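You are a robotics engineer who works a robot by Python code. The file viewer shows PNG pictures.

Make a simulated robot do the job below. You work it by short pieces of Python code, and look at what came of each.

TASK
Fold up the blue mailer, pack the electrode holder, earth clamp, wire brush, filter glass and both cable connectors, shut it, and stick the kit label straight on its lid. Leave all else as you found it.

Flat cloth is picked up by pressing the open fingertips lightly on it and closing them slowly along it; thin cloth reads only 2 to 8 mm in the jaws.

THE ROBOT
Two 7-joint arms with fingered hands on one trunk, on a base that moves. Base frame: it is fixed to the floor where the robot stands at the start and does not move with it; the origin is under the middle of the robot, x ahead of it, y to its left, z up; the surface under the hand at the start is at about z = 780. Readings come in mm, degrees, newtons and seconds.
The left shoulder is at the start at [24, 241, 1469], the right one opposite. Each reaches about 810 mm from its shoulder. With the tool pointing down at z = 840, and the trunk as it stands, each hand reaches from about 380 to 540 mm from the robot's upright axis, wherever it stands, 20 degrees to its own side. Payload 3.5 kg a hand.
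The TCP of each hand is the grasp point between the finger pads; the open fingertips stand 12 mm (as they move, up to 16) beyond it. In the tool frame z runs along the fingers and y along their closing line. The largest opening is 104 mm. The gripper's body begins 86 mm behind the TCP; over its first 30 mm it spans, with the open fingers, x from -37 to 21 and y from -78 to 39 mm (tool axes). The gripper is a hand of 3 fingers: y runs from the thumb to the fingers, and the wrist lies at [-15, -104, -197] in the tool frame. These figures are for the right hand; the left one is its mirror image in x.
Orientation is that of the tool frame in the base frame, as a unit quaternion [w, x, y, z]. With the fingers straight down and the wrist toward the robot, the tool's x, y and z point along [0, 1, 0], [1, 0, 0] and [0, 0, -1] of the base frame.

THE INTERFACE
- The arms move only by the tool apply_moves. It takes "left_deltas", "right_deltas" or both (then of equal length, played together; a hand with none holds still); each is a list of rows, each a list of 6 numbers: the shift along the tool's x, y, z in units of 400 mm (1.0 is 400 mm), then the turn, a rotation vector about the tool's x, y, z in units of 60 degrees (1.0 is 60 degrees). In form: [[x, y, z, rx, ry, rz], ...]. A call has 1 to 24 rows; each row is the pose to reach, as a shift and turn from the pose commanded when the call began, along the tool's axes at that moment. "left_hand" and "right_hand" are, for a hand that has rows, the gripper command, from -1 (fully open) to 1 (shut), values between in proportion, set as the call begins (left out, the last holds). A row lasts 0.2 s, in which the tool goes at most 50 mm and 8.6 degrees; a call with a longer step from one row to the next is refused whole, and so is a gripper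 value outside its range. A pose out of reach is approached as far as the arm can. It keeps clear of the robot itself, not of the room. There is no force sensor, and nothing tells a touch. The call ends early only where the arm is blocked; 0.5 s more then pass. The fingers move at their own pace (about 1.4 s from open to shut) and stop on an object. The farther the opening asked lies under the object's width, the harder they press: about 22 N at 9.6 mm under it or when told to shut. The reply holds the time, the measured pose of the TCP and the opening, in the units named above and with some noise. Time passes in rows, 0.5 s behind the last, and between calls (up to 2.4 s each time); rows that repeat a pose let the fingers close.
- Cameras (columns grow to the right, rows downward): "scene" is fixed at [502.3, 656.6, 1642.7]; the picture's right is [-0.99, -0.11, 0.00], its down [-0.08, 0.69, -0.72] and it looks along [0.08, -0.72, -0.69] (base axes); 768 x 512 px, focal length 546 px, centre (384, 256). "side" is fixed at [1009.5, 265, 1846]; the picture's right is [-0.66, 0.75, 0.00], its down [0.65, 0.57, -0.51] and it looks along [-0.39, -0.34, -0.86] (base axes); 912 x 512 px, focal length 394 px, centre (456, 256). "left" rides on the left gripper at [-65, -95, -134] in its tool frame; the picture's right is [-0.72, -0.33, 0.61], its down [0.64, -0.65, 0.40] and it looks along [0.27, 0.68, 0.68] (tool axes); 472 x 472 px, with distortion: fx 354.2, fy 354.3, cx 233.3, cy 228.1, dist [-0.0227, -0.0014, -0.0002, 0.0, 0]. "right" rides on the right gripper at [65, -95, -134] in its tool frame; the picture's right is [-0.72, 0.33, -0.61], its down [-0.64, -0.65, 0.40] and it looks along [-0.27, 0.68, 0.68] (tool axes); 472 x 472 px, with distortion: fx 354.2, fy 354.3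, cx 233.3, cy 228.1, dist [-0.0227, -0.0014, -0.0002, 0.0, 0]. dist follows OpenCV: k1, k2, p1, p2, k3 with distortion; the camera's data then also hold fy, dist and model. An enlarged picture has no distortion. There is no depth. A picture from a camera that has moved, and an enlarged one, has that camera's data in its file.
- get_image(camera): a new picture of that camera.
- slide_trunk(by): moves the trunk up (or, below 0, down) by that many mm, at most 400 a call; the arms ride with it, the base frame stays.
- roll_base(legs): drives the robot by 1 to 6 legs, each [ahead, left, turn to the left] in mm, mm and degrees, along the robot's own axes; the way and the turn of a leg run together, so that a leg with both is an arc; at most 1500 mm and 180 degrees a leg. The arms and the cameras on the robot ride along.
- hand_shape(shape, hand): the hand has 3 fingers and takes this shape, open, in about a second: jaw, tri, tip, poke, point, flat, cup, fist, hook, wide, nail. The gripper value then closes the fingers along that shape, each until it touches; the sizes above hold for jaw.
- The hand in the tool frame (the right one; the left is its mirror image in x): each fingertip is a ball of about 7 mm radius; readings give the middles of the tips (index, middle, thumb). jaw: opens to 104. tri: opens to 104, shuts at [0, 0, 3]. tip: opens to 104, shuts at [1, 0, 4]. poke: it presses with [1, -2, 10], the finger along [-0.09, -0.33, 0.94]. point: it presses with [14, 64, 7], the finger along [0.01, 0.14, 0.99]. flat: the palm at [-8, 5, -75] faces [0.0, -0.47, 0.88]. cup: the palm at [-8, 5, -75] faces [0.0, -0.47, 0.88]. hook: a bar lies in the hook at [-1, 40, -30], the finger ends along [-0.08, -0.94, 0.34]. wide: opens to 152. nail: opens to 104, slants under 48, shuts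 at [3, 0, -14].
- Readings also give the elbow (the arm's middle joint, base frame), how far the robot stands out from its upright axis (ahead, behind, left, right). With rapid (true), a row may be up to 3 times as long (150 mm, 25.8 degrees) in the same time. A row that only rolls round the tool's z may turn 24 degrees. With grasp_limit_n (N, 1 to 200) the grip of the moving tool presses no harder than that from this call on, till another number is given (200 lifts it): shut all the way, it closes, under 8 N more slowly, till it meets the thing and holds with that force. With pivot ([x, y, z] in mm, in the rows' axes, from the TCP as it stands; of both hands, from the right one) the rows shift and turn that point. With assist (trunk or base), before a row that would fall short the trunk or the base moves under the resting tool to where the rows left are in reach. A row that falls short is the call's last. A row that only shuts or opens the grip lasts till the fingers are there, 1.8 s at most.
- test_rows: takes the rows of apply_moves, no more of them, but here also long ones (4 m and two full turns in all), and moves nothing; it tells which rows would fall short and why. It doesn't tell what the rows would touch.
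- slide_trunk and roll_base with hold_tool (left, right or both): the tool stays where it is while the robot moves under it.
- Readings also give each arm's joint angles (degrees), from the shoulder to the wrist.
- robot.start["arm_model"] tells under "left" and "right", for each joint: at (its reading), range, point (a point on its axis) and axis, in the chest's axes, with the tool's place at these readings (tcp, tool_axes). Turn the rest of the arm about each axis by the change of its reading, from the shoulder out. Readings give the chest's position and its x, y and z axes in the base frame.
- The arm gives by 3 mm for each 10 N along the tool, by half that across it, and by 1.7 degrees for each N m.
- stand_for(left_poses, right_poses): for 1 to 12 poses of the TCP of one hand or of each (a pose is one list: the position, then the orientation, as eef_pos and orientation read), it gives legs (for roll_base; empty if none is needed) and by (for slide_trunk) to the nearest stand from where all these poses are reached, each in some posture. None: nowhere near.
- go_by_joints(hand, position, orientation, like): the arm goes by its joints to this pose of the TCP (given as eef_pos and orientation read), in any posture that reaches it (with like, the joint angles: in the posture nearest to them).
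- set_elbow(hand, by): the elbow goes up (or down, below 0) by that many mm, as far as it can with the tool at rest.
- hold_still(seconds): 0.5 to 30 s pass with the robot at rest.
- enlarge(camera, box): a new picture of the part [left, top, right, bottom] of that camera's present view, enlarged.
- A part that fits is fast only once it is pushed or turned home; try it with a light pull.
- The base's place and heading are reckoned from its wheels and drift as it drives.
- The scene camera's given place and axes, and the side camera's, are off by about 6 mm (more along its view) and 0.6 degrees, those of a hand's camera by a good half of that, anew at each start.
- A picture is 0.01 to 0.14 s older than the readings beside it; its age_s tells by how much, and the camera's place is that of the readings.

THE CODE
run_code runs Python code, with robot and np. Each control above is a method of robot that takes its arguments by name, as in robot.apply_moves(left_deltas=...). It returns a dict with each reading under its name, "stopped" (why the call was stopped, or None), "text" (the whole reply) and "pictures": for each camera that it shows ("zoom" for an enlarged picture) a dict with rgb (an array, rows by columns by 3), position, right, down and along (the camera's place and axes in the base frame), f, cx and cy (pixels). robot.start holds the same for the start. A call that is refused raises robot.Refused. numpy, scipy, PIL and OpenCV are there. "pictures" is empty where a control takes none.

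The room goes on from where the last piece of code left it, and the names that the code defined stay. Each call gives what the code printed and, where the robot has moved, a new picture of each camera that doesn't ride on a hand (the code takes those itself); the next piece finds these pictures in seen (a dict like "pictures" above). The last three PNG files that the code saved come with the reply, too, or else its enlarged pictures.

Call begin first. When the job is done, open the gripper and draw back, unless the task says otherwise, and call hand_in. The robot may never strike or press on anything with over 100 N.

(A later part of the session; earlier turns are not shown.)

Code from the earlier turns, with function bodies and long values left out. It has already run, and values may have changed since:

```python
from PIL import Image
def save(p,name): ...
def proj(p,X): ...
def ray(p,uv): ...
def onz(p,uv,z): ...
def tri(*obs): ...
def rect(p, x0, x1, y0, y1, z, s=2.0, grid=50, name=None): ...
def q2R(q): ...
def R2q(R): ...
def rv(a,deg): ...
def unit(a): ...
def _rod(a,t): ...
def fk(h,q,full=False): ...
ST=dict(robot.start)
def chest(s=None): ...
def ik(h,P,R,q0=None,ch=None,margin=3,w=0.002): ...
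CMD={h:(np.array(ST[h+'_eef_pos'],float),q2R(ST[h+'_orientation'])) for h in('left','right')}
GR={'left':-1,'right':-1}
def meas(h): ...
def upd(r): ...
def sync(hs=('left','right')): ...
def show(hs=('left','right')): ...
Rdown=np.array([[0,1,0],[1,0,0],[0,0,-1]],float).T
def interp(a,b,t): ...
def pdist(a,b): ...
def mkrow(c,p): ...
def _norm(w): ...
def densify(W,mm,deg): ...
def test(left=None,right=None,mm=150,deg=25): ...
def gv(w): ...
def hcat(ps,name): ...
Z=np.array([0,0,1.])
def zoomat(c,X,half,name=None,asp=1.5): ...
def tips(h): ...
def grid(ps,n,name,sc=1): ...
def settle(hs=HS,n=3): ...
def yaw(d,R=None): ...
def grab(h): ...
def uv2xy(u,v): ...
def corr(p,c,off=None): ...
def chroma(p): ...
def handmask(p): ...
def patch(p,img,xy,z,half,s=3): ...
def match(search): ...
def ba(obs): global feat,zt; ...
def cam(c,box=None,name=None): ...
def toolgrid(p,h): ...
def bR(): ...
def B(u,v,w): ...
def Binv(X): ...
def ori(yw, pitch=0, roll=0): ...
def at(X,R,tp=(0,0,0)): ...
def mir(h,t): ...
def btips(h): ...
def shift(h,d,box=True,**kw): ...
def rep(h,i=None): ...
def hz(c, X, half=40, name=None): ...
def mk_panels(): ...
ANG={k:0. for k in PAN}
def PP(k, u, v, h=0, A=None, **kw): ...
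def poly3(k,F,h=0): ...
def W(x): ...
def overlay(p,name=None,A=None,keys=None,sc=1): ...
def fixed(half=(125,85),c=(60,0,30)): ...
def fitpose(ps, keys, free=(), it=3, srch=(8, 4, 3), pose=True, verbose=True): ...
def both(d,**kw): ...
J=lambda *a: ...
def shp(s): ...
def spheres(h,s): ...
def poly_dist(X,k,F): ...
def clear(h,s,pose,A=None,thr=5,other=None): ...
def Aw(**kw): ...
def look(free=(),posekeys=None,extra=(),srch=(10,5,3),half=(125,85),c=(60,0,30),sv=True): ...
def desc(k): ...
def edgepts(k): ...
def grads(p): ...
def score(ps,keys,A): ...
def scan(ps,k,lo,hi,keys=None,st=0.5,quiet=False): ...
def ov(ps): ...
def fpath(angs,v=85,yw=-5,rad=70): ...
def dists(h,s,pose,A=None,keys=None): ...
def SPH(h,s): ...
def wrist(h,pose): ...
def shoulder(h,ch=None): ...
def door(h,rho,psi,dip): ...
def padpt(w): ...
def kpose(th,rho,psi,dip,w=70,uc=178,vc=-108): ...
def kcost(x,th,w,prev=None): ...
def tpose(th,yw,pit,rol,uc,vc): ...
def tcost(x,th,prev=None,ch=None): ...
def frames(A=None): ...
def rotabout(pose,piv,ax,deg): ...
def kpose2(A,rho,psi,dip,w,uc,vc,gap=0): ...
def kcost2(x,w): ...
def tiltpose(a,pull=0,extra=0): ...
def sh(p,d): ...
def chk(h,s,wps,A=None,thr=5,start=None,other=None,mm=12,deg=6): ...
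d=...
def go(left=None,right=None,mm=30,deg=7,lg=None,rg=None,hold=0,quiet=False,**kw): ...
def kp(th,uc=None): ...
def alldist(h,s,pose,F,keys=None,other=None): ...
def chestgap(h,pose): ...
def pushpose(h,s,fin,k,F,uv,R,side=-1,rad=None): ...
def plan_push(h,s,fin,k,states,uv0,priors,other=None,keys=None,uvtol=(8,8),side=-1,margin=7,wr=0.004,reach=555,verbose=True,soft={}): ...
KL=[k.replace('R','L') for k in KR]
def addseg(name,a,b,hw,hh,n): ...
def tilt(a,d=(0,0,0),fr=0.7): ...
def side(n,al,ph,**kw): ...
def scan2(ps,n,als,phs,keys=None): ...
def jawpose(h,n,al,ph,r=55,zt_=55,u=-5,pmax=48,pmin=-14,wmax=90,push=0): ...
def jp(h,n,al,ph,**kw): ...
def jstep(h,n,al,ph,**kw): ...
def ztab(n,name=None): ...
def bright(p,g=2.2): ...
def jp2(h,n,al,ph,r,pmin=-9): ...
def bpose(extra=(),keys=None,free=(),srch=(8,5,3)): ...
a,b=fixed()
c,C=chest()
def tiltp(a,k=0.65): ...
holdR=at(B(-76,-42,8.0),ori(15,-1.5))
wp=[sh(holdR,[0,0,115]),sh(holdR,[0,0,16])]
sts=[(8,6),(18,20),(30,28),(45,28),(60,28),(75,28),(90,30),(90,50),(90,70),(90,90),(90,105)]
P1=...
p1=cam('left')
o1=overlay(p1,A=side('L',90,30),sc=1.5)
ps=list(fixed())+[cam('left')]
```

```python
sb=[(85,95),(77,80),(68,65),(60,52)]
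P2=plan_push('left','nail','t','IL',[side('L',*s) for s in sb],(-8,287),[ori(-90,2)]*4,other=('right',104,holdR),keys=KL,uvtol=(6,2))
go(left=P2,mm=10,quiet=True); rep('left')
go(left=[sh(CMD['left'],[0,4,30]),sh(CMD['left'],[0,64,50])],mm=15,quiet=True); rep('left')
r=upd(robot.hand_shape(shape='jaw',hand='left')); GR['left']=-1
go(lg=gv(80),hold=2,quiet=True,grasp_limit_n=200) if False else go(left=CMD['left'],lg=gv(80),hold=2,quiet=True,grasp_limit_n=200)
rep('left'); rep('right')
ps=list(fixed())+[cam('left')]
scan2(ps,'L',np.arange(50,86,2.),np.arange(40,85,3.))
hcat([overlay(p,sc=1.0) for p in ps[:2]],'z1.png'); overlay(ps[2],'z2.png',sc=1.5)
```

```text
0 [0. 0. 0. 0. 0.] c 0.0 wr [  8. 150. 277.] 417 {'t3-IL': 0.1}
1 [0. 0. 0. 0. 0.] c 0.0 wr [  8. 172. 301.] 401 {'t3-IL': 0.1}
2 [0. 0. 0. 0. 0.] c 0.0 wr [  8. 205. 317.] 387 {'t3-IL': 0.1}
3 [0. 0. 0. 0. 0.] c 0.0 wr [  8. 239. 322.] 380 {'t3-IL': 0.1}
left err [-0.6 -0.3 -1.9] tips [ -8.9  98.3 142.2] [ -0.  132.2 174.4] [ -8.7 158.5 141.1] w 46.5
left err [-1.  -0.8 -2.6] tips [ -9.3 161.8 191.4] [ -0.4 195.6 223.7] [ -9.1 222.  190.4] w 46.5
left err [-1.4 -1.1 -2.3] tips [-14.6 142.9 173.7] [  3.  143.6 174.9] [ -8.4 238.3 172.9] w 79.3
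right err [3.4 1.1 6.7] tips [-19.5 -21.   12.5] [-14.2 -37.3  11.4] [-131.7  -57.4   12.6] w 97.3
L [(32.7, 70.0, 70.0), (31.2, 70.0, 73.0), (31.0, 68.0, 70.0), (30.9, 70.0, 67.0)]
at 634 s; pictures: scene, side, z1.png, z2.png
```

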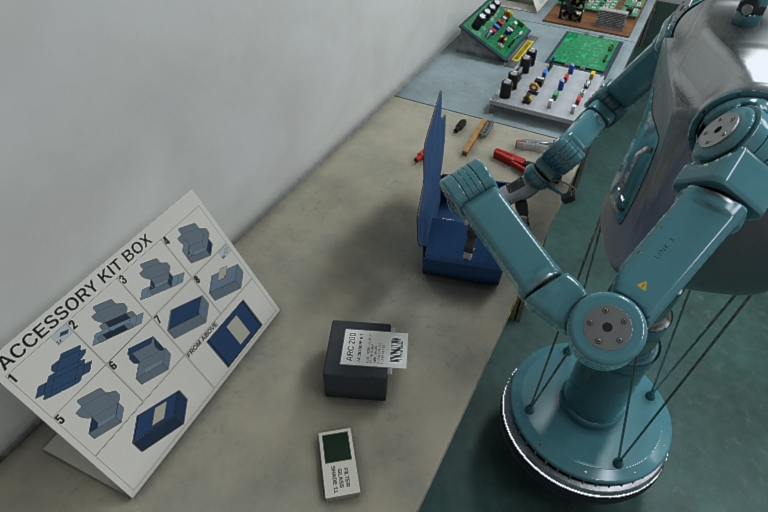

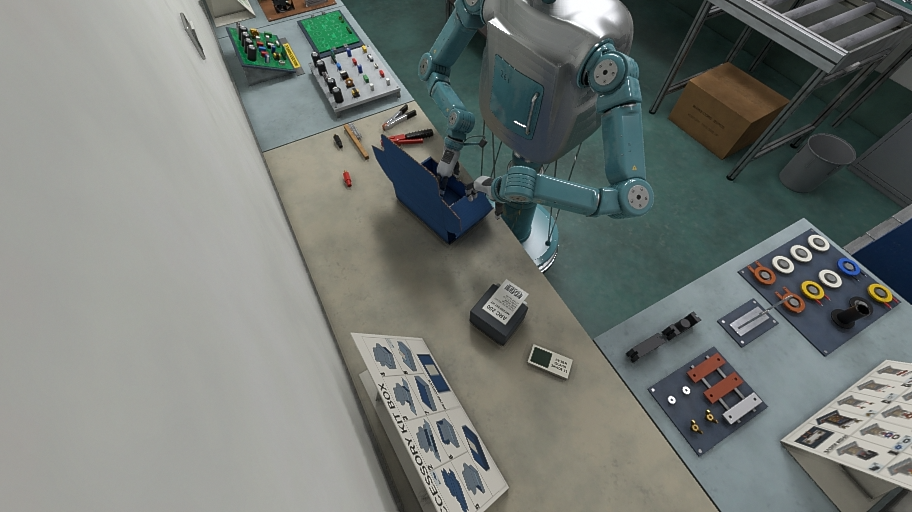

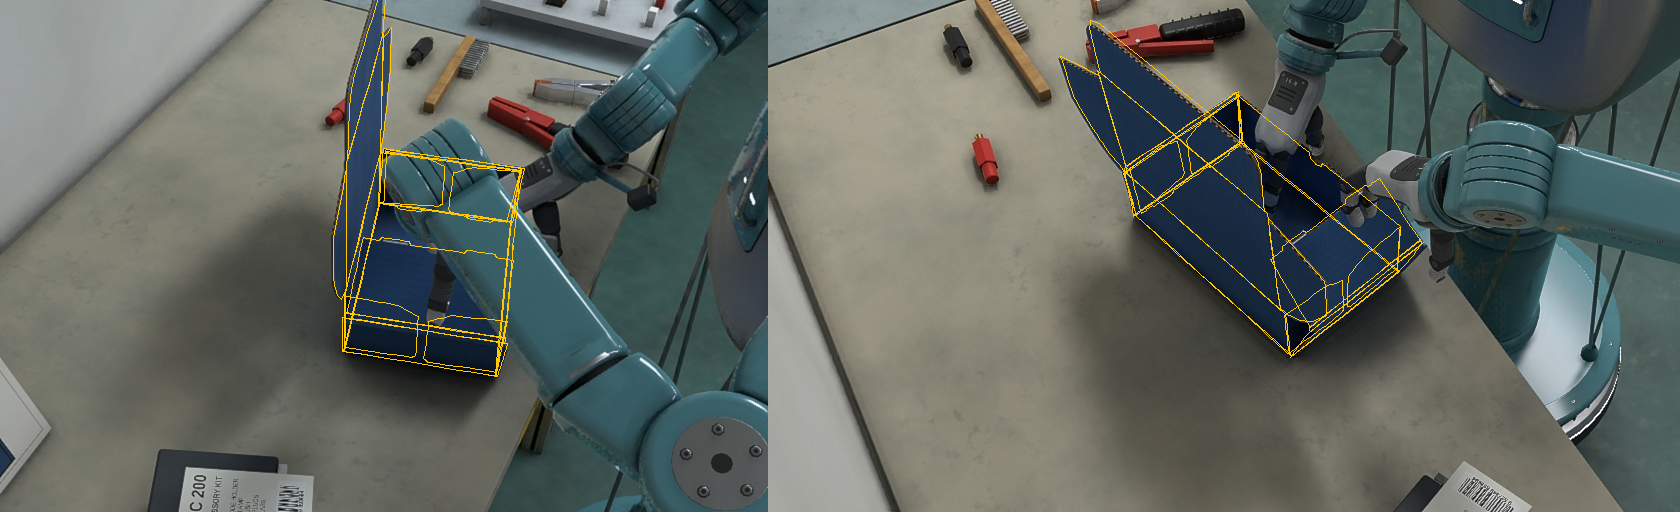

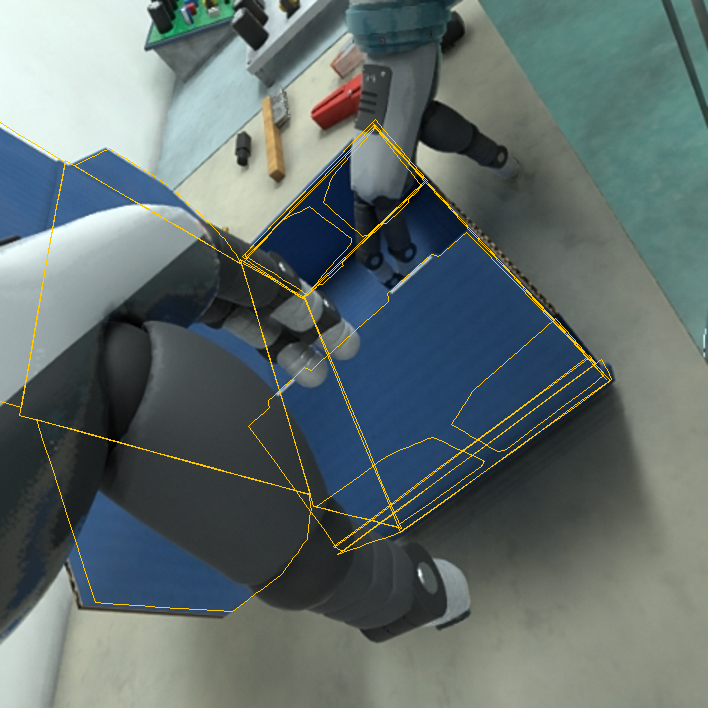

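```python
h,n='left','L'
p0=jp(h,n,62,62)[0]
wp=[sh(p0,[0,25,25]),p0]
chk(h,80,wp,other=('right',104,holdR))
seq=[jp(h,n,*s) for s in [(72,70),(80,76),(85,81),(90,86),(91,100),(91,115),(91,130),(91,143),(91,155)]]
for s,q in zip([(72,70),(80,76),(85,81),(90,86),(91,100),(91,115),(91,130),(91,143),(91,155)],seq): print(s,round(q[1]),round(q[2]),clear(h,round(q[1]),q[0],side('L',*s),4,('right',104,holdR)))
test(left=wp+[q[0] for q in seq])
go(left=wp,mm=15,quiet=True); rep(h)
go(left=[q[0] for q in seq[:2]],mm=6,deg=4,quiet=True); rep(h)
for s in [(85,81),(90,86),(91,100),(91,115),(91,130)]: jstep(h,n,*s)
rep('right')
ANG.update(side('L',91,130))
ps=list(fixed())+[cam('left'),cam('right')]
hcat([overlay(p,sc=1.0) for p in ps[:2]],'z1.png'); hcat([overlay(p,sc=1.5) for p in ps[2:]],'z2.png')
```

```text
n 11 reach 487 {}
(72, 70) 80 48 {'i3-IL': 0.3, 'm3-IL': -0.5}
(80, 76) 80 48 {'i3-IL': 0.0, 'm3-IL': -0.6}
(85, 81) 68 41 {'t3-SL': 0.2, 'i3-IL': -0.1, 'm3-IL': -0.7}
(90, 86) 67 33 {'t3-eFL': 3.0, 't3-SL': 0.4, 'i3-IL': -0.0, 'm3-IL': -0.6}
(91, 100) 62 22 {'t3-eFL': 2.0, 't3-SL': 0.4, 'i3-IL': -0.0, 'm3-IL': -0.6}
(91, 115) 56 11 {'t3-eFL': 2.2, 't3-SL': 0.6, 'i3-IL': 0.0, 'm3-IL': -0.5}
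(91, 130) 49 -1 {'t3-eFL': 2.3, 't3-SL': 0.7, 'i3-IL': 0.0, 'm3-IL': -0.5}
(91, 143) 40 -10 {'t3-eFL': 1.1, 't3-SL': -0.5, 'i3-IL': -1.0, 'm3-IL': -1.4}
(91, 155) 31 -14 {'t3-eFL': 0.2, 't2-SL': 2.4, 't3-SL': -1.5, 't2-TL': 3.4, 'i3-IL': -1.9, 'm3-IL': -2.2}
every row is in reach
left fingertips at the last pose, as now bent (base frame): [[412.0, -253.0, 812.0], [429.0, -255.0, 812.0], [427.0, -162.0, 836.0]]
left err [-1.4 -1.6 -2.8] tips [-15.3 144.6 128.1] [  2.3 145.9 128.6] [ -8.6 210.   58.7] w 79.2
left err [ 0.8  0.4 -1.9] tips [-13.1  96.2 116. ] [  4.5  97.5 116.5] [ -6.4 161.6  46.6] w 79.2
85 81 w cmd 68 left err [ 0.2  1.1 -2.3] tips [-13.7  89.9 103.2] [  4.6  88.6 104.6] [ -6.9 144.1  57.7] w 58.1
90 86 w cmd 67 left err [-0.5 -0.6 -3.2] tips [-14.3  74.3  97. ] [ 2.9 72.6 96.5] [ -8.  144.2  51.9] w 66.0
91 100 w cmd 62 left err [ 0.3  0.8 -3.8] tips [-13.3  73.7  80.2] [ 3.6 71.1 80.5] [ -7.3 142.4  54. ] w 59.7
91 115 w cmd 56 left err [-0.4  0.6 -2.8] tips [-13.9  75.7  66.2] [ 3.5 74.3 66.8] [ -8.3 141.8  54.2] w 53.1
91 130 w cmd 49 left err [ 1.1  0.5 -2.5] tips [-13.1  80.9  52.2] [ 4.6 79.  53. ] [ -6.6 141.5  55.2] w 46.5
right err [3.5 1.2 6.5] tips [-19.3 -20.9  12.2] [-14.  -37.2  11.1] [-131.5  -57.3   12.5] w 96.7
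at 656 s; pictures: scene, side, z1.png, z2.png
```

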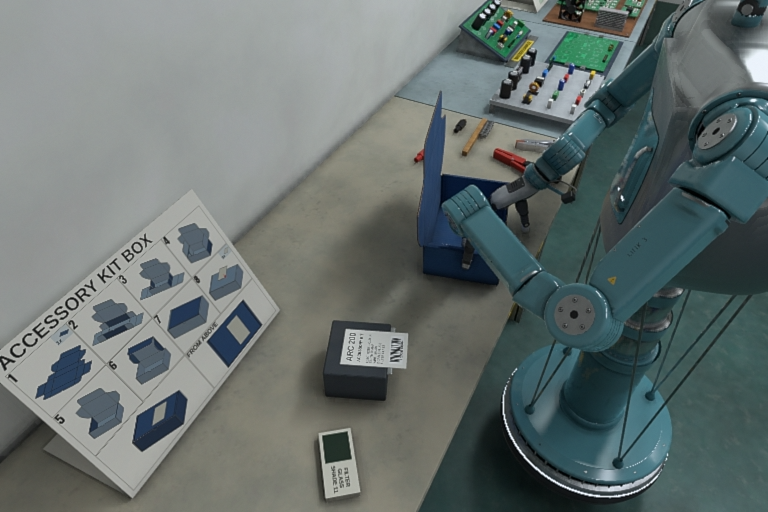

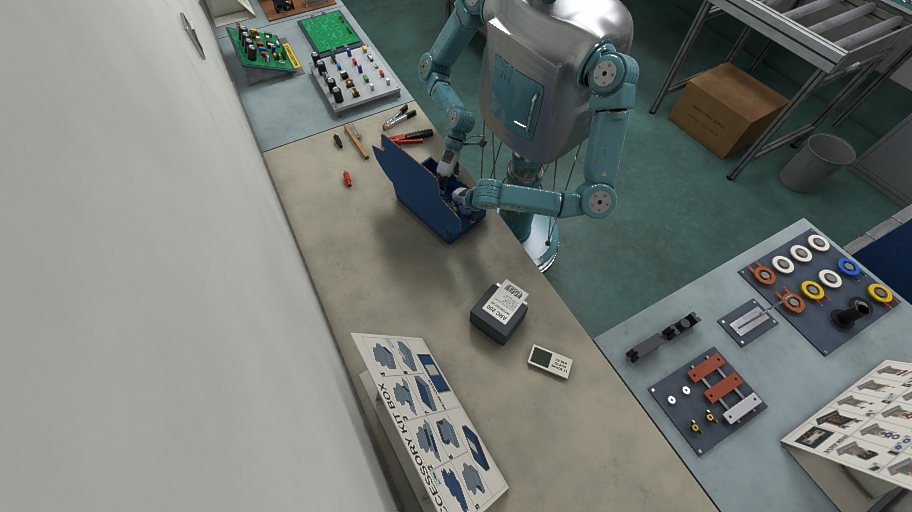

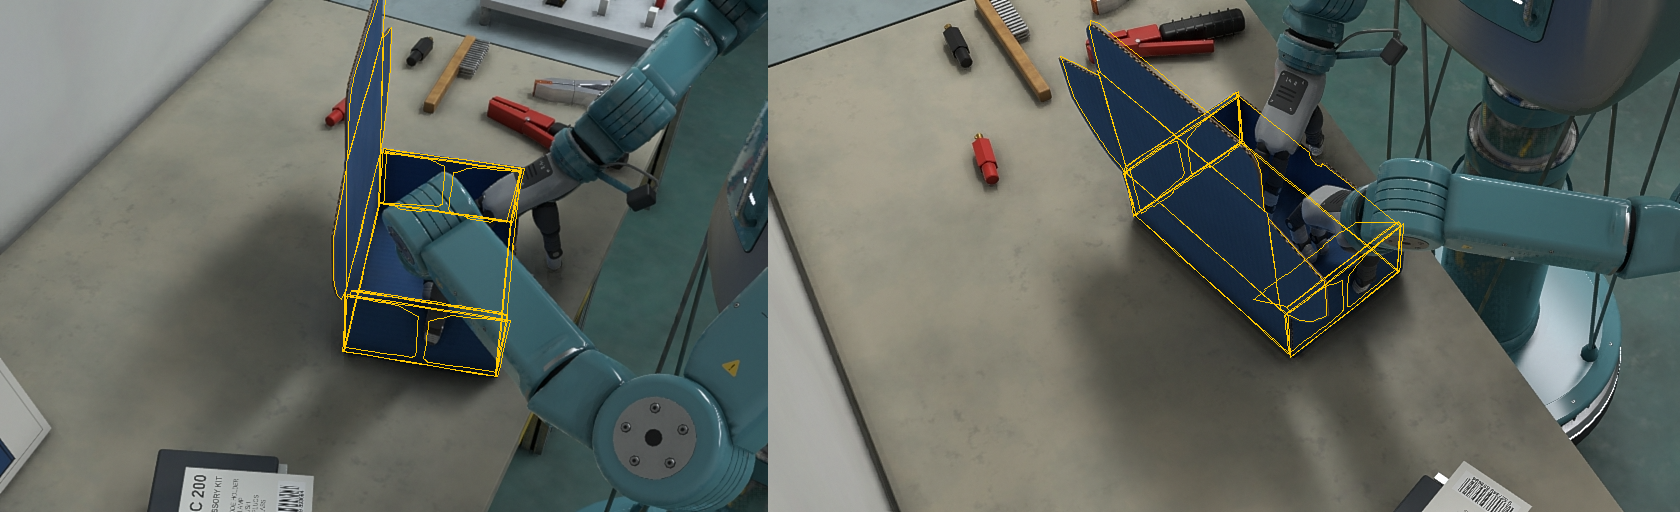

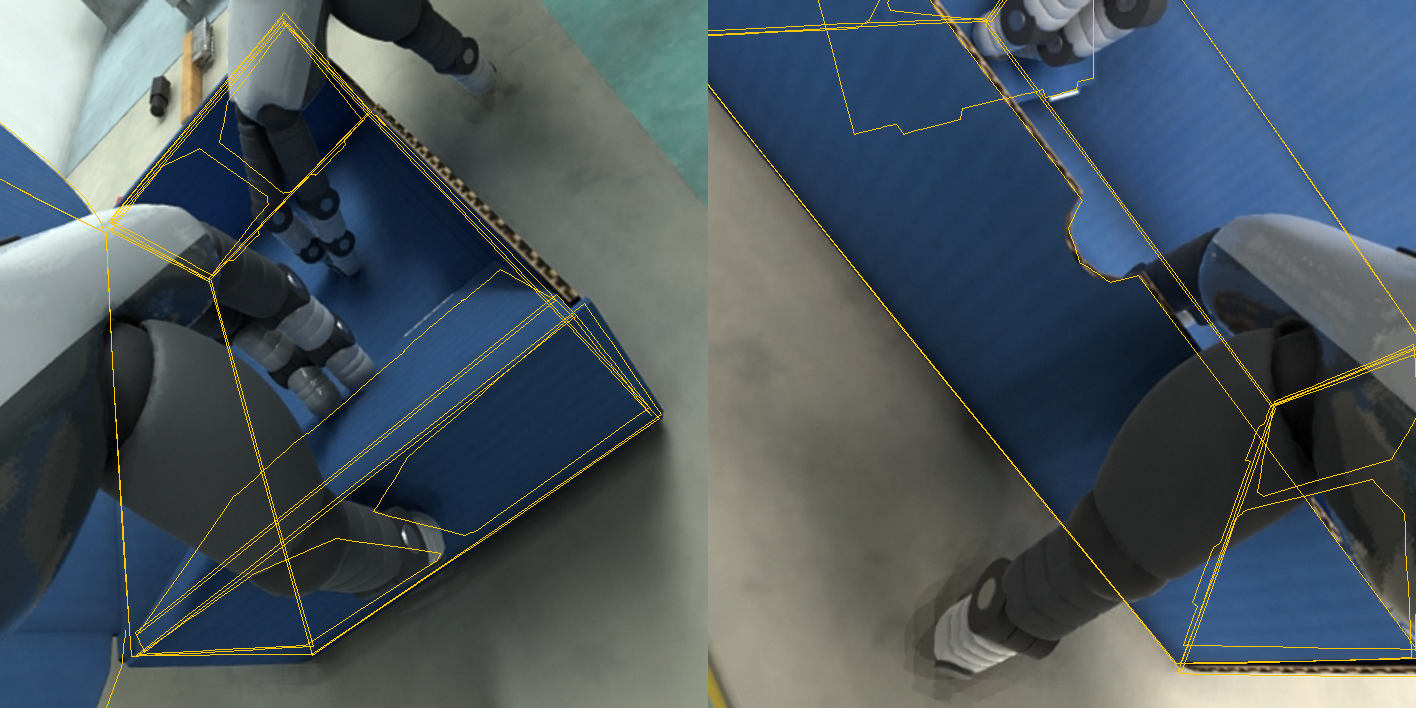

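```python
for s in [(91,143),(91,155)]: jstep(h,n,*s)
for r_,pm in [(50,-12),(57,-9),(63,-9),(68,-9)]:
    p,w,pit=jp2(h,n,91,158,r_,pm); p=sh(p,[0,0,1.5]); go(left=p,lg=gv(w+1),mm=5,deg=4,quiet=True); print(r_,round(w,1),end=' '); rep(h)
for ph in (166,173):
    p,w,pit=jp2(h,n,91,ph,68); p=sh(p,[0,0,1.5]); go(left=p,mm=5,deg=4,quiet=True); go(lg=gv(w-2),hold=1,quiet=True); print(ph,round(w,1),end=' '); rep(h)
rep('right')
ANG.update(side('L',91,173))
ps=[cam('left'),cam('right')]
hcat([overlay(p,sc=1.5) for p in ps],'z2.png')
```

```text
91 143 w cmd 40 left err [ 0.   1.  -3.5] tips [-14.3  90.4  45.3] [ 3.4 88.2 44.5] [ -7.1 140.4  53.3] w 40.1
91 155 w cmd 31 left err [-0.4  0.6 -3.4] tips [-13.3  98.9  39.3] [ 2.4 98.2 38.6] [ -8.  140.4  49.9] w 32.9
50 28.0 left err [-0.5  0.4 -2.9] tips [-13.4 100.1  41.2] [ 2.3 99.3 40.5] [ -8.4 141.1  50.4] w 31.5
57 30.1 left err [-1.3 -1.8 -2.6] tips [-14.6  97.1  32.7] [ 1.6 96.3 34. ] [ -9.9 141.7  41.2] w 31.0
63 32.3 left err [-0.4  0.9 -2.9] tips [-13.8  97.   26.1] [ 3.5 96.  28.8] [ -9.3 141.6  36.5] w 33.6
68 34.1 left err [ 0.5  0.4 -3.1] tips [-12.8  95.7  21.4] [ 4.4 94.8 24. ] [ -6.8 140.6  32.1] w 34.4
166 25.3 left err [ 0.8 -1.  -2.9] tips [-12.7 101.9  18.4] [  4.7 100.5  19.3] [ -6.7 140.1  26.2] w 28.0
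173 17.2 left err [-0.7 -0.8 -0.2] tips [-13.7 109.2  18.9] [  3.2 107.3  20.2] [ -8.2 141.5  24.9] w 23.6
right err [3.4 1.2 6.4] tips [-19.4 -20.9  12.1] [-14.1 -37.9  11.7] [-131.6  -57.3   12.4] w 96.9
at 673 s; pictures: scene, side, z2.png
```

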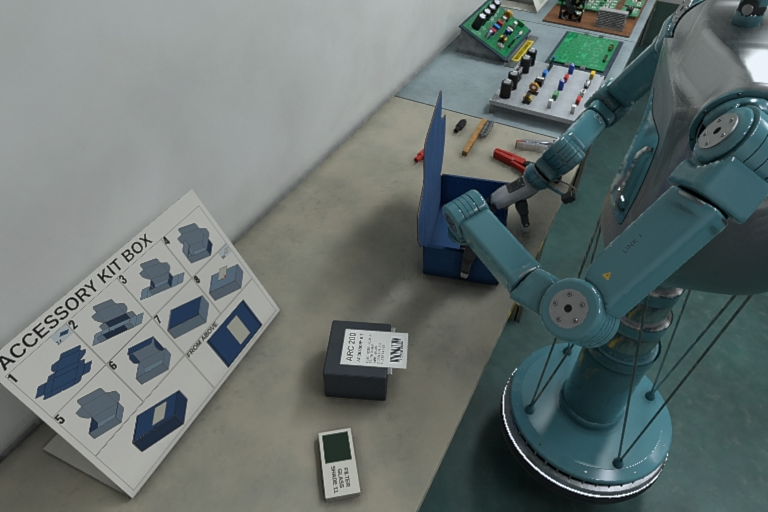

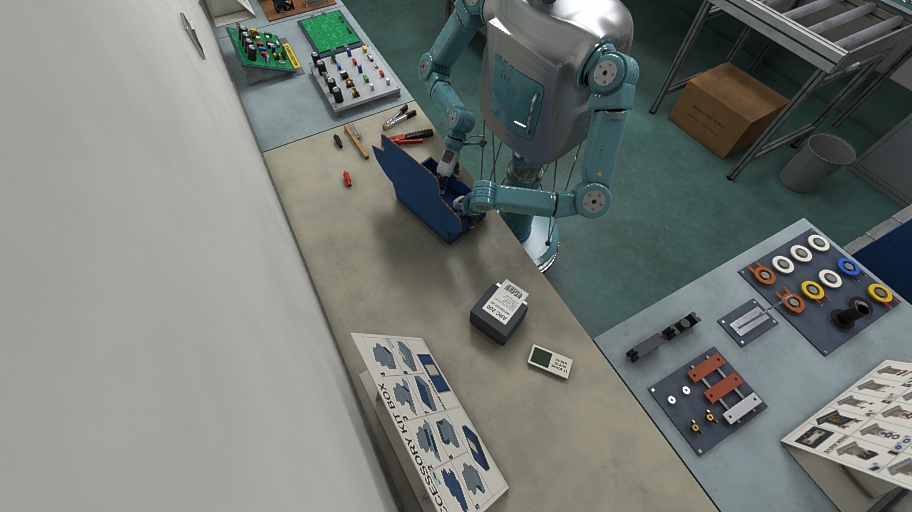

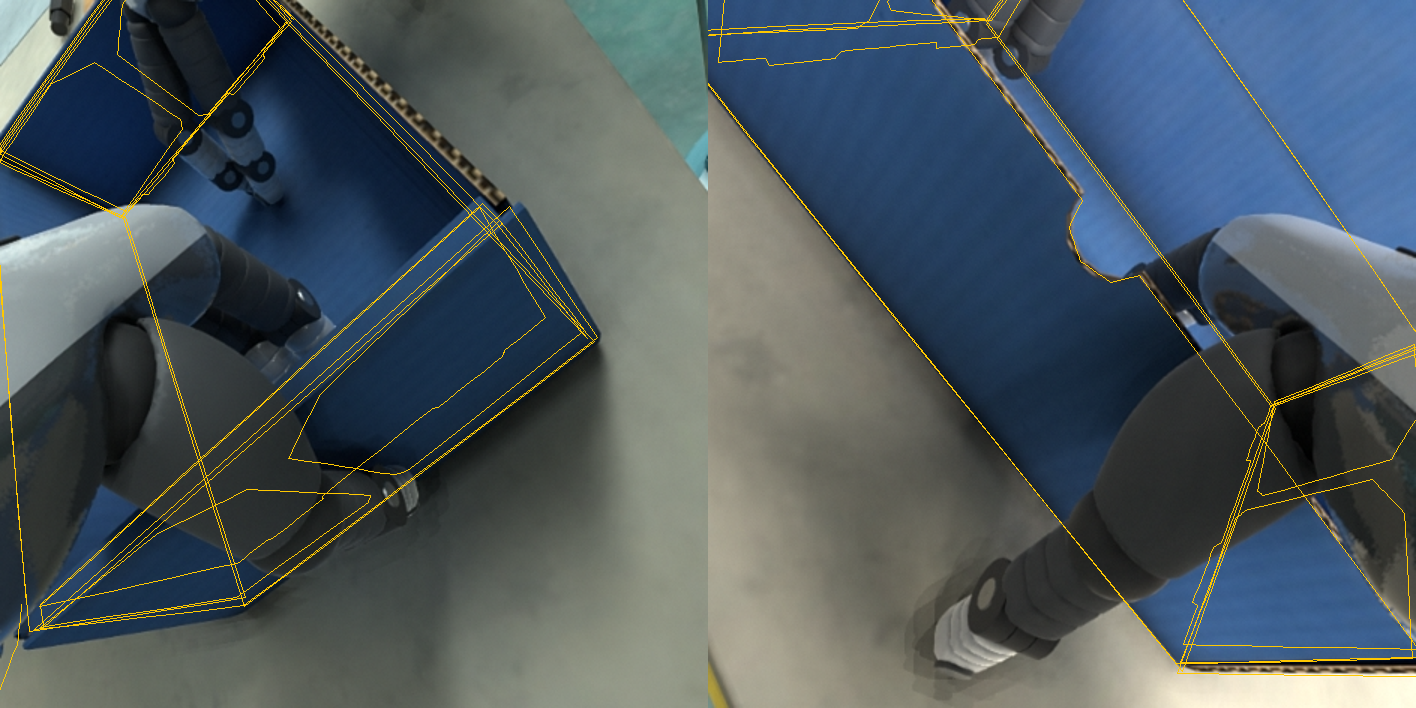

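```python
p,w,pit=jp2(h,n,91,178,68); p=sh(p,[0,0,1.0]); go(left=p,mm=5,deg=4,quiet=True); rep(h)
go(left=CMD['left'],lg=1,hold=4,quiet=True,grasp_limit_n=200); rep(h)
go(left=CMD['left'],hold=3,quiet=True); rep(h); rep('right')
```

```text
left err [ 0.4 -3.8  1.7] tips [-12.5 109.1  18.5] [  4.5 107.9  18.6] [ -6.3 140.4  25.8] w 23.5
left err [-0.9 -1.4  0.3] tips [-13.2 113.4  18. ] [  2.8 111.4  18.1] [ -7.6 139.7  23.7] w 21.7
left err [-1.  -0.9  0. ] tips [-12.8 115.3  18. ] [  2.8 114.   17.9] [ -7.7 140.2  23.4] w 21.1
right err [3.4 0.8 6.7] tips [-19.5 -21.4  12.5] [-14.2 -38.3  12.1] [-131.7  -57.6   12.6] w 97.3
at 678 s; pictures: scene, side
```

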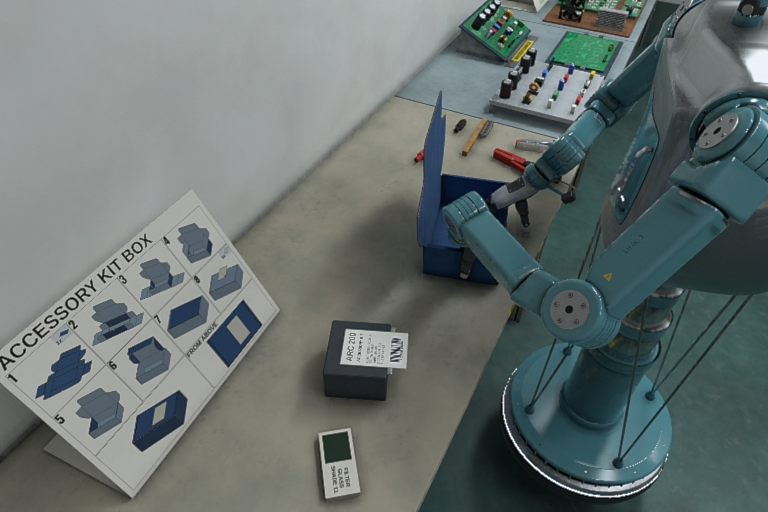

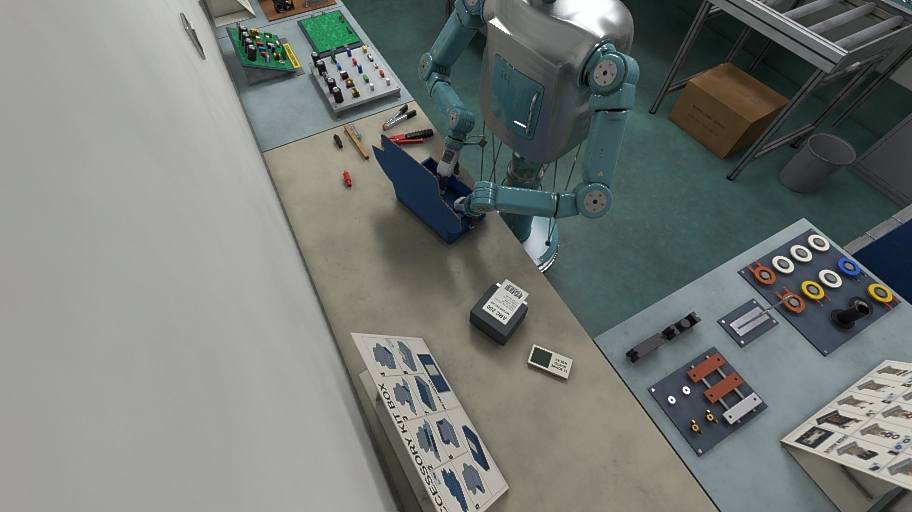

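```python
go(left=CMD['left'],hold=6,quiet=True); rep(h); print(ST['left_fingertips'])
go(left=sh(CMD['left'],[0,1.5,0]),hold=4,quiet=True); rep(h); print(ST['left_fingertips'])
ps=[cam('left'),cam('right')]
hcat([overlay(p,sc=1.5) for p in ps],'z2.png')
```

```text
left err [-0.6  0.5 -0.7] tips [-13.  116.4  18.8] [  3.5 116.2  18.2] [ -7.5 140.8  22.3] w 20.0
[[-5.3, 12.4, 0.7], [11.2, 12.7, 1.3], [0.2, -12.2, 1.2]]
left err [ 0.1  1.1 -0.3] tips [-13.1 122.3  19. ] [  4.2 121.6  19. ] [ -7.4 140.2  21.7] w 14.3
[[-6.1, 8.7, 1.5], [11.2, 9.4, 1.4], [-0.4, -9.4, 1.7]]
at 684 s; pictures: scene, side, z2.png
```

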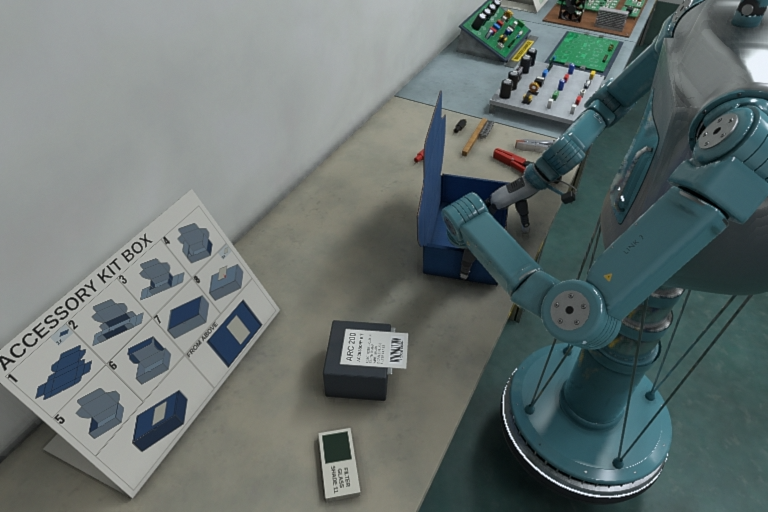

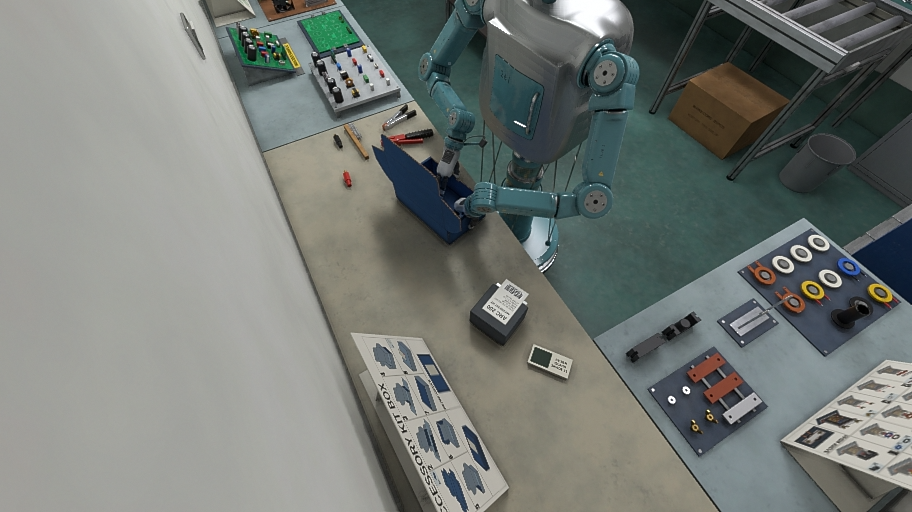

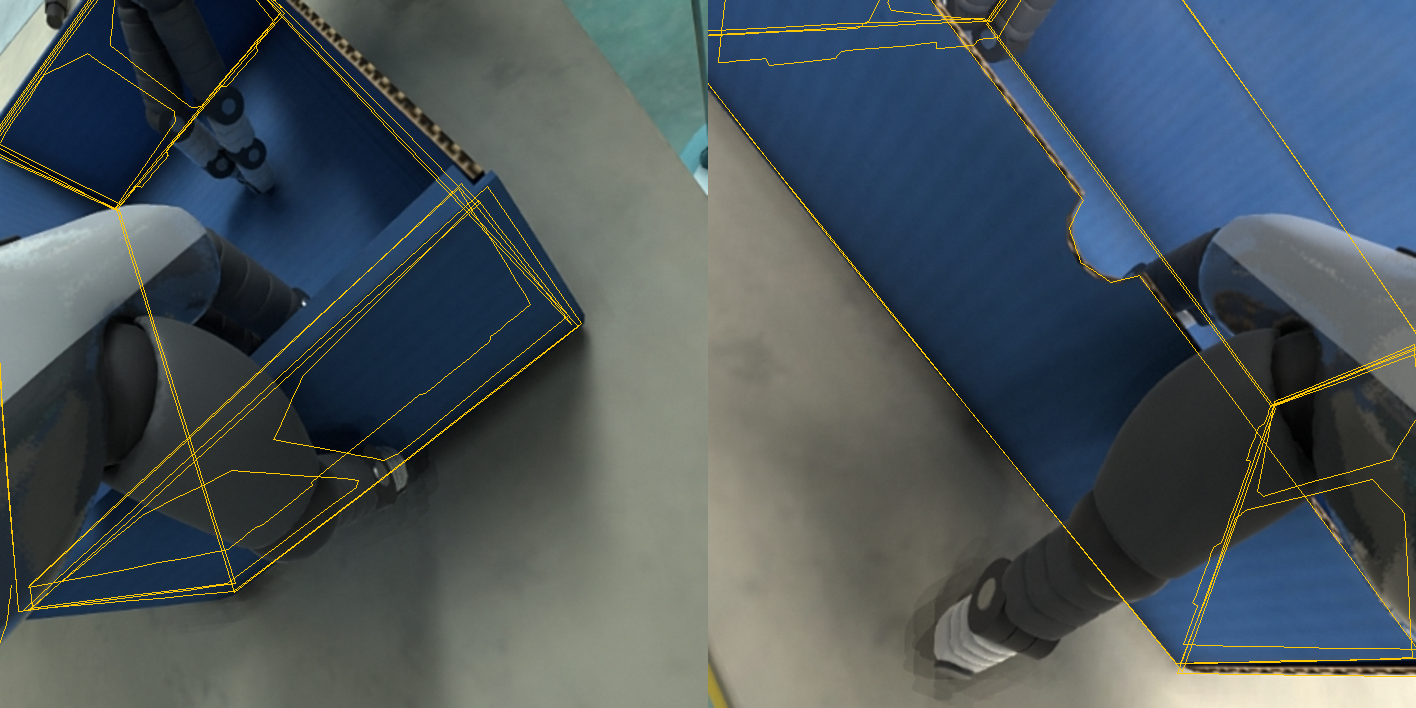

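```python
go(left=CMD['left'],hold=4,quiet=True); rep(h); print(ST['left_fingertips'])
go(left=sh(CMD['left'],[0,-2,0]),lg=gv(22),hold=3,quiet=True); rep(h)
go(lg=gv(40),hold=3,quiet=True); rep(h)
ANG.update(SL=90,TL=95,IL=85)
ps=[cam('left'),cam('right')]
hcat([overlay(p,sc=1.5) for p in ps],'z2.png')
```

```text
left err [ 0.1  0.9 -0.1] tips [-11.9 121.8  18.6] [  4.5 120.7  19.6] [ -7.4 140.   21.9] w 13.7
[[-4.9, 9.1, 2.1], [11.5, 10.0, 0.9], [-0.4, -9.4, 1.7]]
left err [ 0.3 -0.7 -3.1] tips [-11.6 113.9  15.1] [  3.8 114.4  15.5] [ -7.1 141.8  20.6] w 22.1
left err [ 0.5 -0.6 -2.7] tips [-12.1 101.3  10.5] [  4.6 101.1  11.7] [ -6.4 155.9  21.4] w 39.6
at 692 s; pictures: scene, side, z2.png
```

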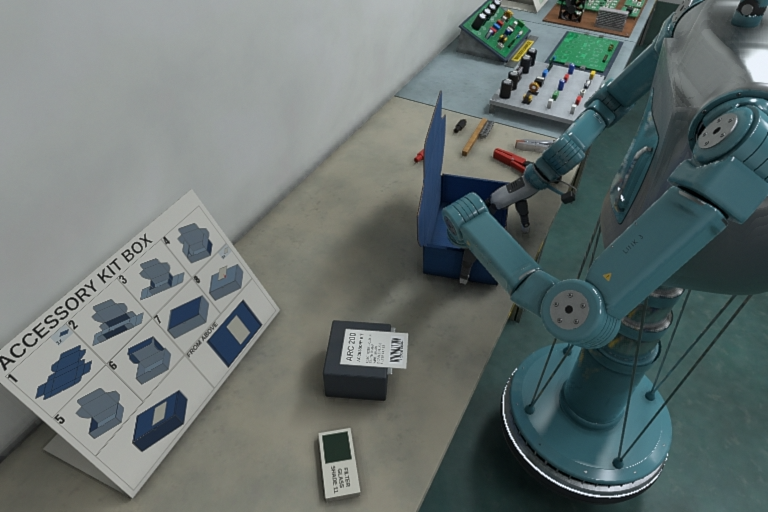

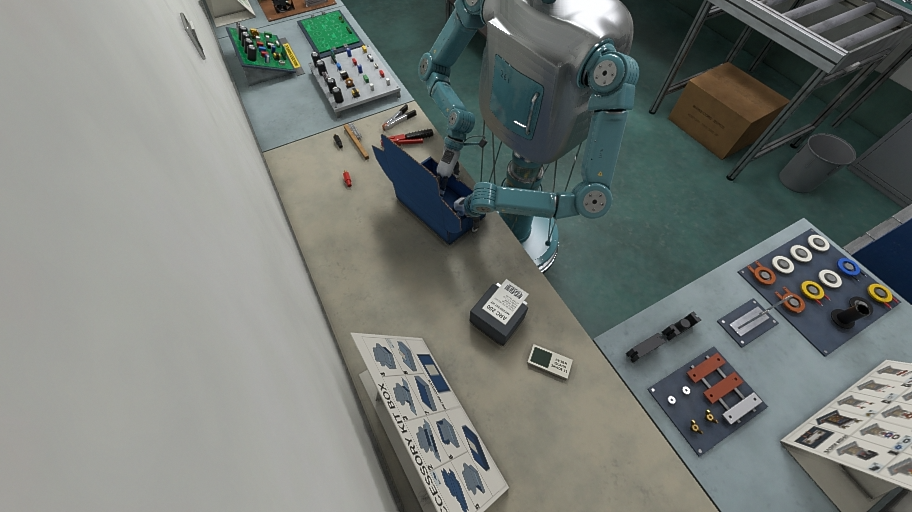

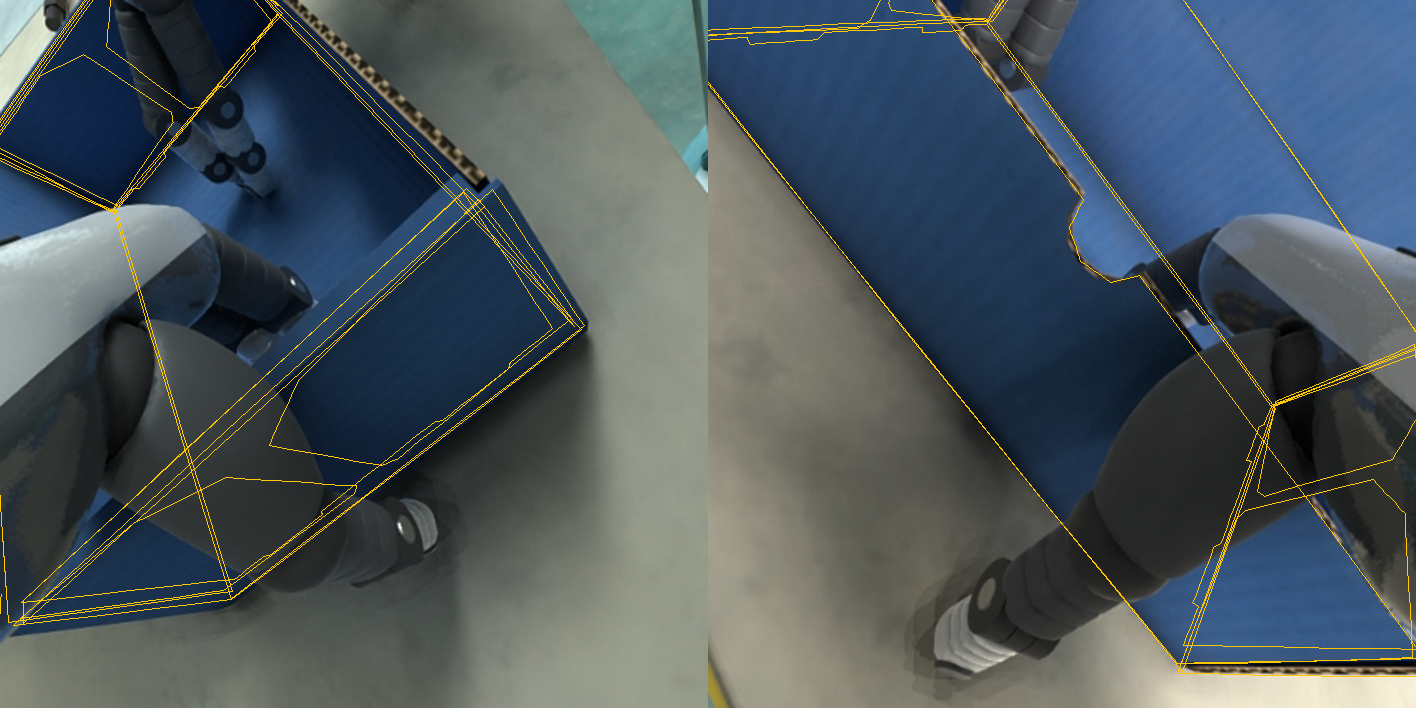

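```python
go(left=[sh(CMD['left'],[0,0,40]),sh(CMD['left'],[0,5,120])],mm=12,quiet=True); rep('left')
go(left=sh(CMD['left'],[-20,110,30]),quiet=True)
go(right=[sh(CMD['right'],[0,0,15]),sh(CMD['right'],[0,0,130])],mm=12,quiet=True); rep('right')
go(right=at(B(-40,-60,150),ori(35,5)),quiet=True); show()
ps=bpose(extra=('right',),keys=['base','F','SR','TR','SL','TL','K'])
hcat([overlay(p,sc=1.0) for p in ps[:2]],'z1.png'); 
z=hz('right',B(0,125,10),70)
hcat([overlay(ps[2],sc=1.5),Image.fromarray(z['rgb'])],'z2.png')
```

```text
left err [-0.9 -0.7 -2.5] tips [-13.6 106.2 130.7] [  3.1 106.  131.8] [ -7.9 160.8 141.7] w 40.8
right err [ 0.5 -1.1  0.3] tips [-22.6 -23.2 134.1] [-17.3 -40.1 133.7] [-134.6  -59.6  138.3] w 97.1
left p [414.7 -84.1 947.9] err [-0.1 -1.2 -3.8] rot err 0.3 w 40.8 q [ 36.  56. -35. 119.  82. -83. -40.]
right p [ 372.6 -383.3  928.7] err [ 0.3 -0.6 -0.8] rot err 0.1 w 97.1 q [ 40.  39. -60. 132.  28. -73.  35.]
n 206 med 0.67 o [ 419.  -325.8  779.5] th -5.39 {}
at 706 s; pictures: scene, side, z1.png, z2.png
```

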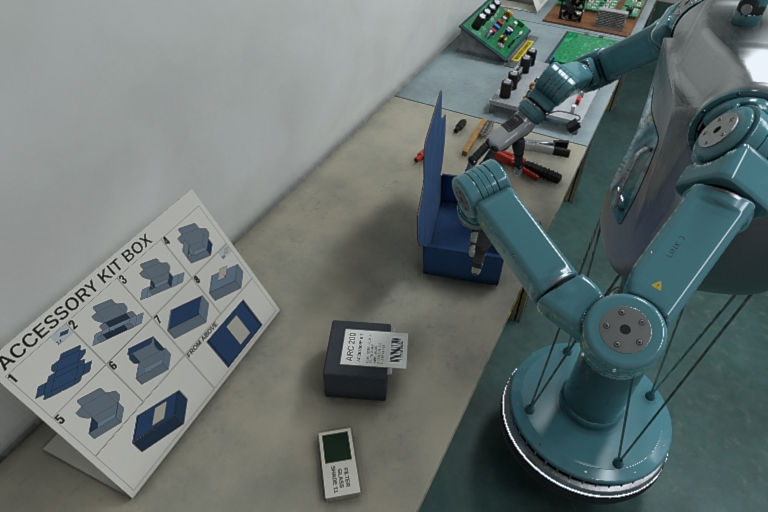

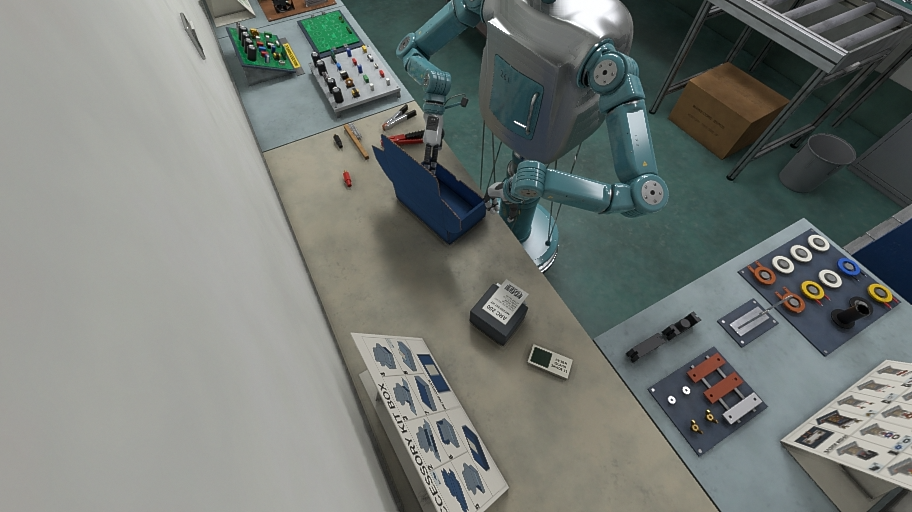

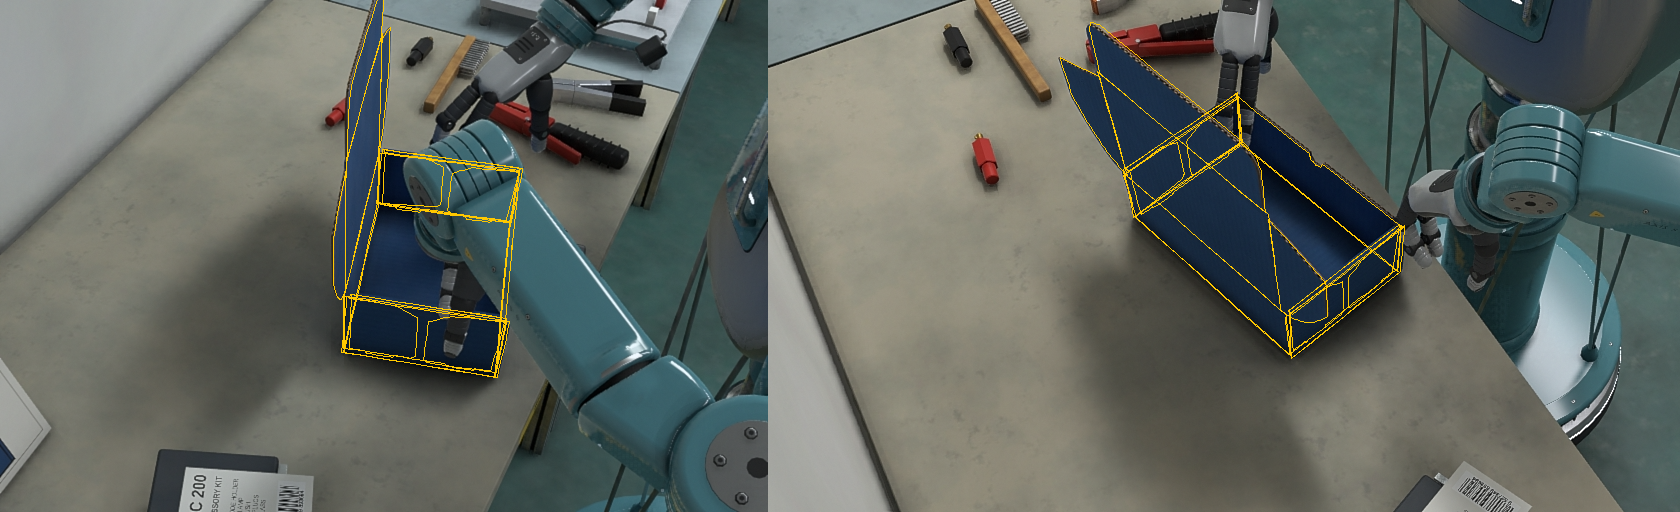

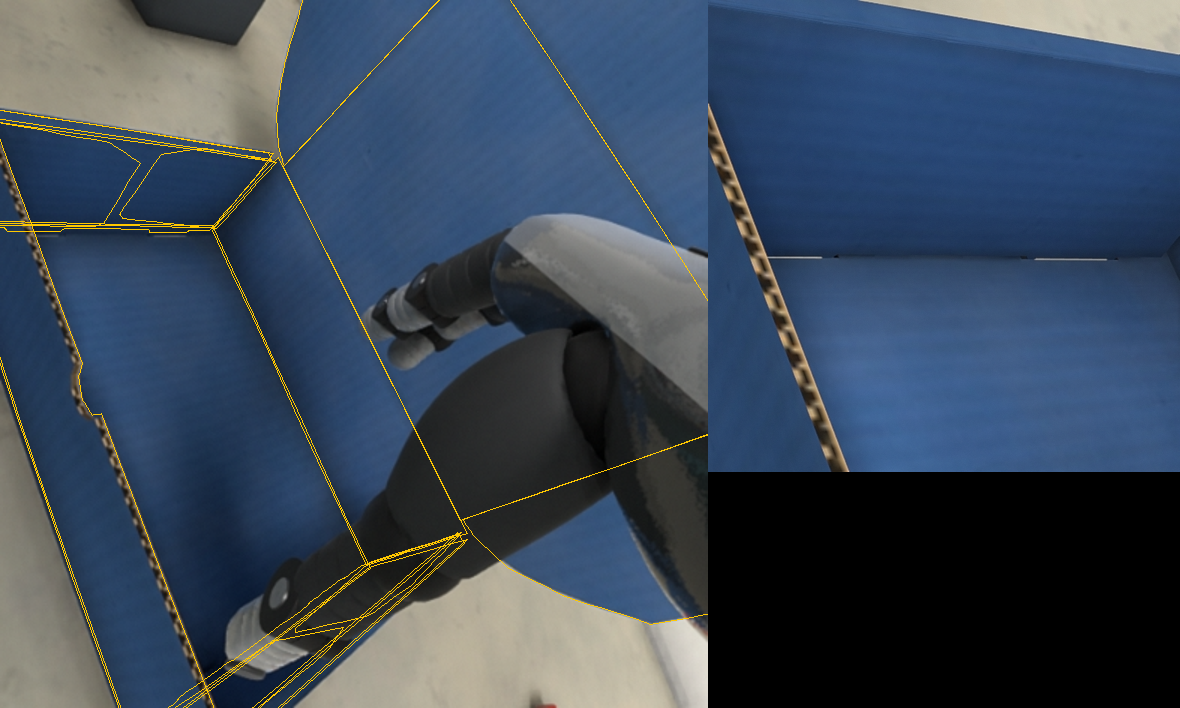

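```python
def wo(yw,pitch=0,roll=0): return rv(Z,yw)@rv([1,0,0],roll)@rv([0,1,0],-pitch)@Rdown
pl=(np.array([510,190,950.]),wo(25,5))
pr=(np.array([300,-560,960.]),wo(-35,5))
test(left=[pl]); test(right=[pr])
go(left=pl,right=pr); settle()
pL=cam('left'); pR=cam('right')
a=zoomat('scene',np.array([610,260,790.]),45); b=zoomat('side',np.array([610,260,790.]),30,asp=912/512)
c=zoomat('scene',np.array([340,-720,790.]),65); d=zoomat('side',np.array([340,-720,790.]),55,asp=912/512)
hcat([a,b],'z1.png'); hcat([c,d],'z2.png'); hcat([overlay(pL,sc=1.5),overlay(pR,sc=1.5)],'z3.png')
```

```text
every row is in reach
left fingertips at the last pose, as now bent (base frame): [[537.0, 195.0, 946.0], [530.0, 211.0, 946.0], [484.0, 178.0, 942.0]]
right hand would fall short: row 2, 3 (row 2: joint 4 at its end (1 is at the shoulder); short by 48.0 mm and 15.0 degrees; the last pose is in reach with the trunk moved by 50.0 mm; with assist the robot looks for a place from which the rows are in reach)
right fingertips at the last pose, as now bent (base frame): [[351.0, -589.0, 962.0], [341.0, -603.0, 961.0], [250.0, -526.0, 953.0]]
left p [457.5  37.1 948.1] err [0. 0. 0.] rot err 0.0 w 40.8 q [  6.  91. -22. 124.  70. -39.   8.]
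right p [ 341.7 -457.9  941.5] err [0. 0. 0.] rot err 0.0 w 97.1 q [ 31.  46. -54. 144.  13. -89.  58.]
Traceback (most recent call last):
  File "code104", line 5, in <module>
    go(left=pl,right=pr); settle()
    ~~^^^^^^^^^^^^^^^^^^
  File "code48", line 18, in go
    sync(tuple(D)); show(tuple(D)); raise RuntimeError('move ended early: %s %s'%(r['stopped'],short))
                                    ^^^^^^^^^^^^^^^^^^^^^^^^^^^^^^^^^^^^^^^^^^^^^^^^^^^^^^^^^^^^^^^^^^
RuntimeError: move ended early: None [('right hand out of reach, approached as far as the arm can', 'row 8 (row 8: joint 4 at its end (1 is at the shoulder); short by 6.0 mm and 2.0 degrees)')]
at 710 s; pictures: scene, side
```

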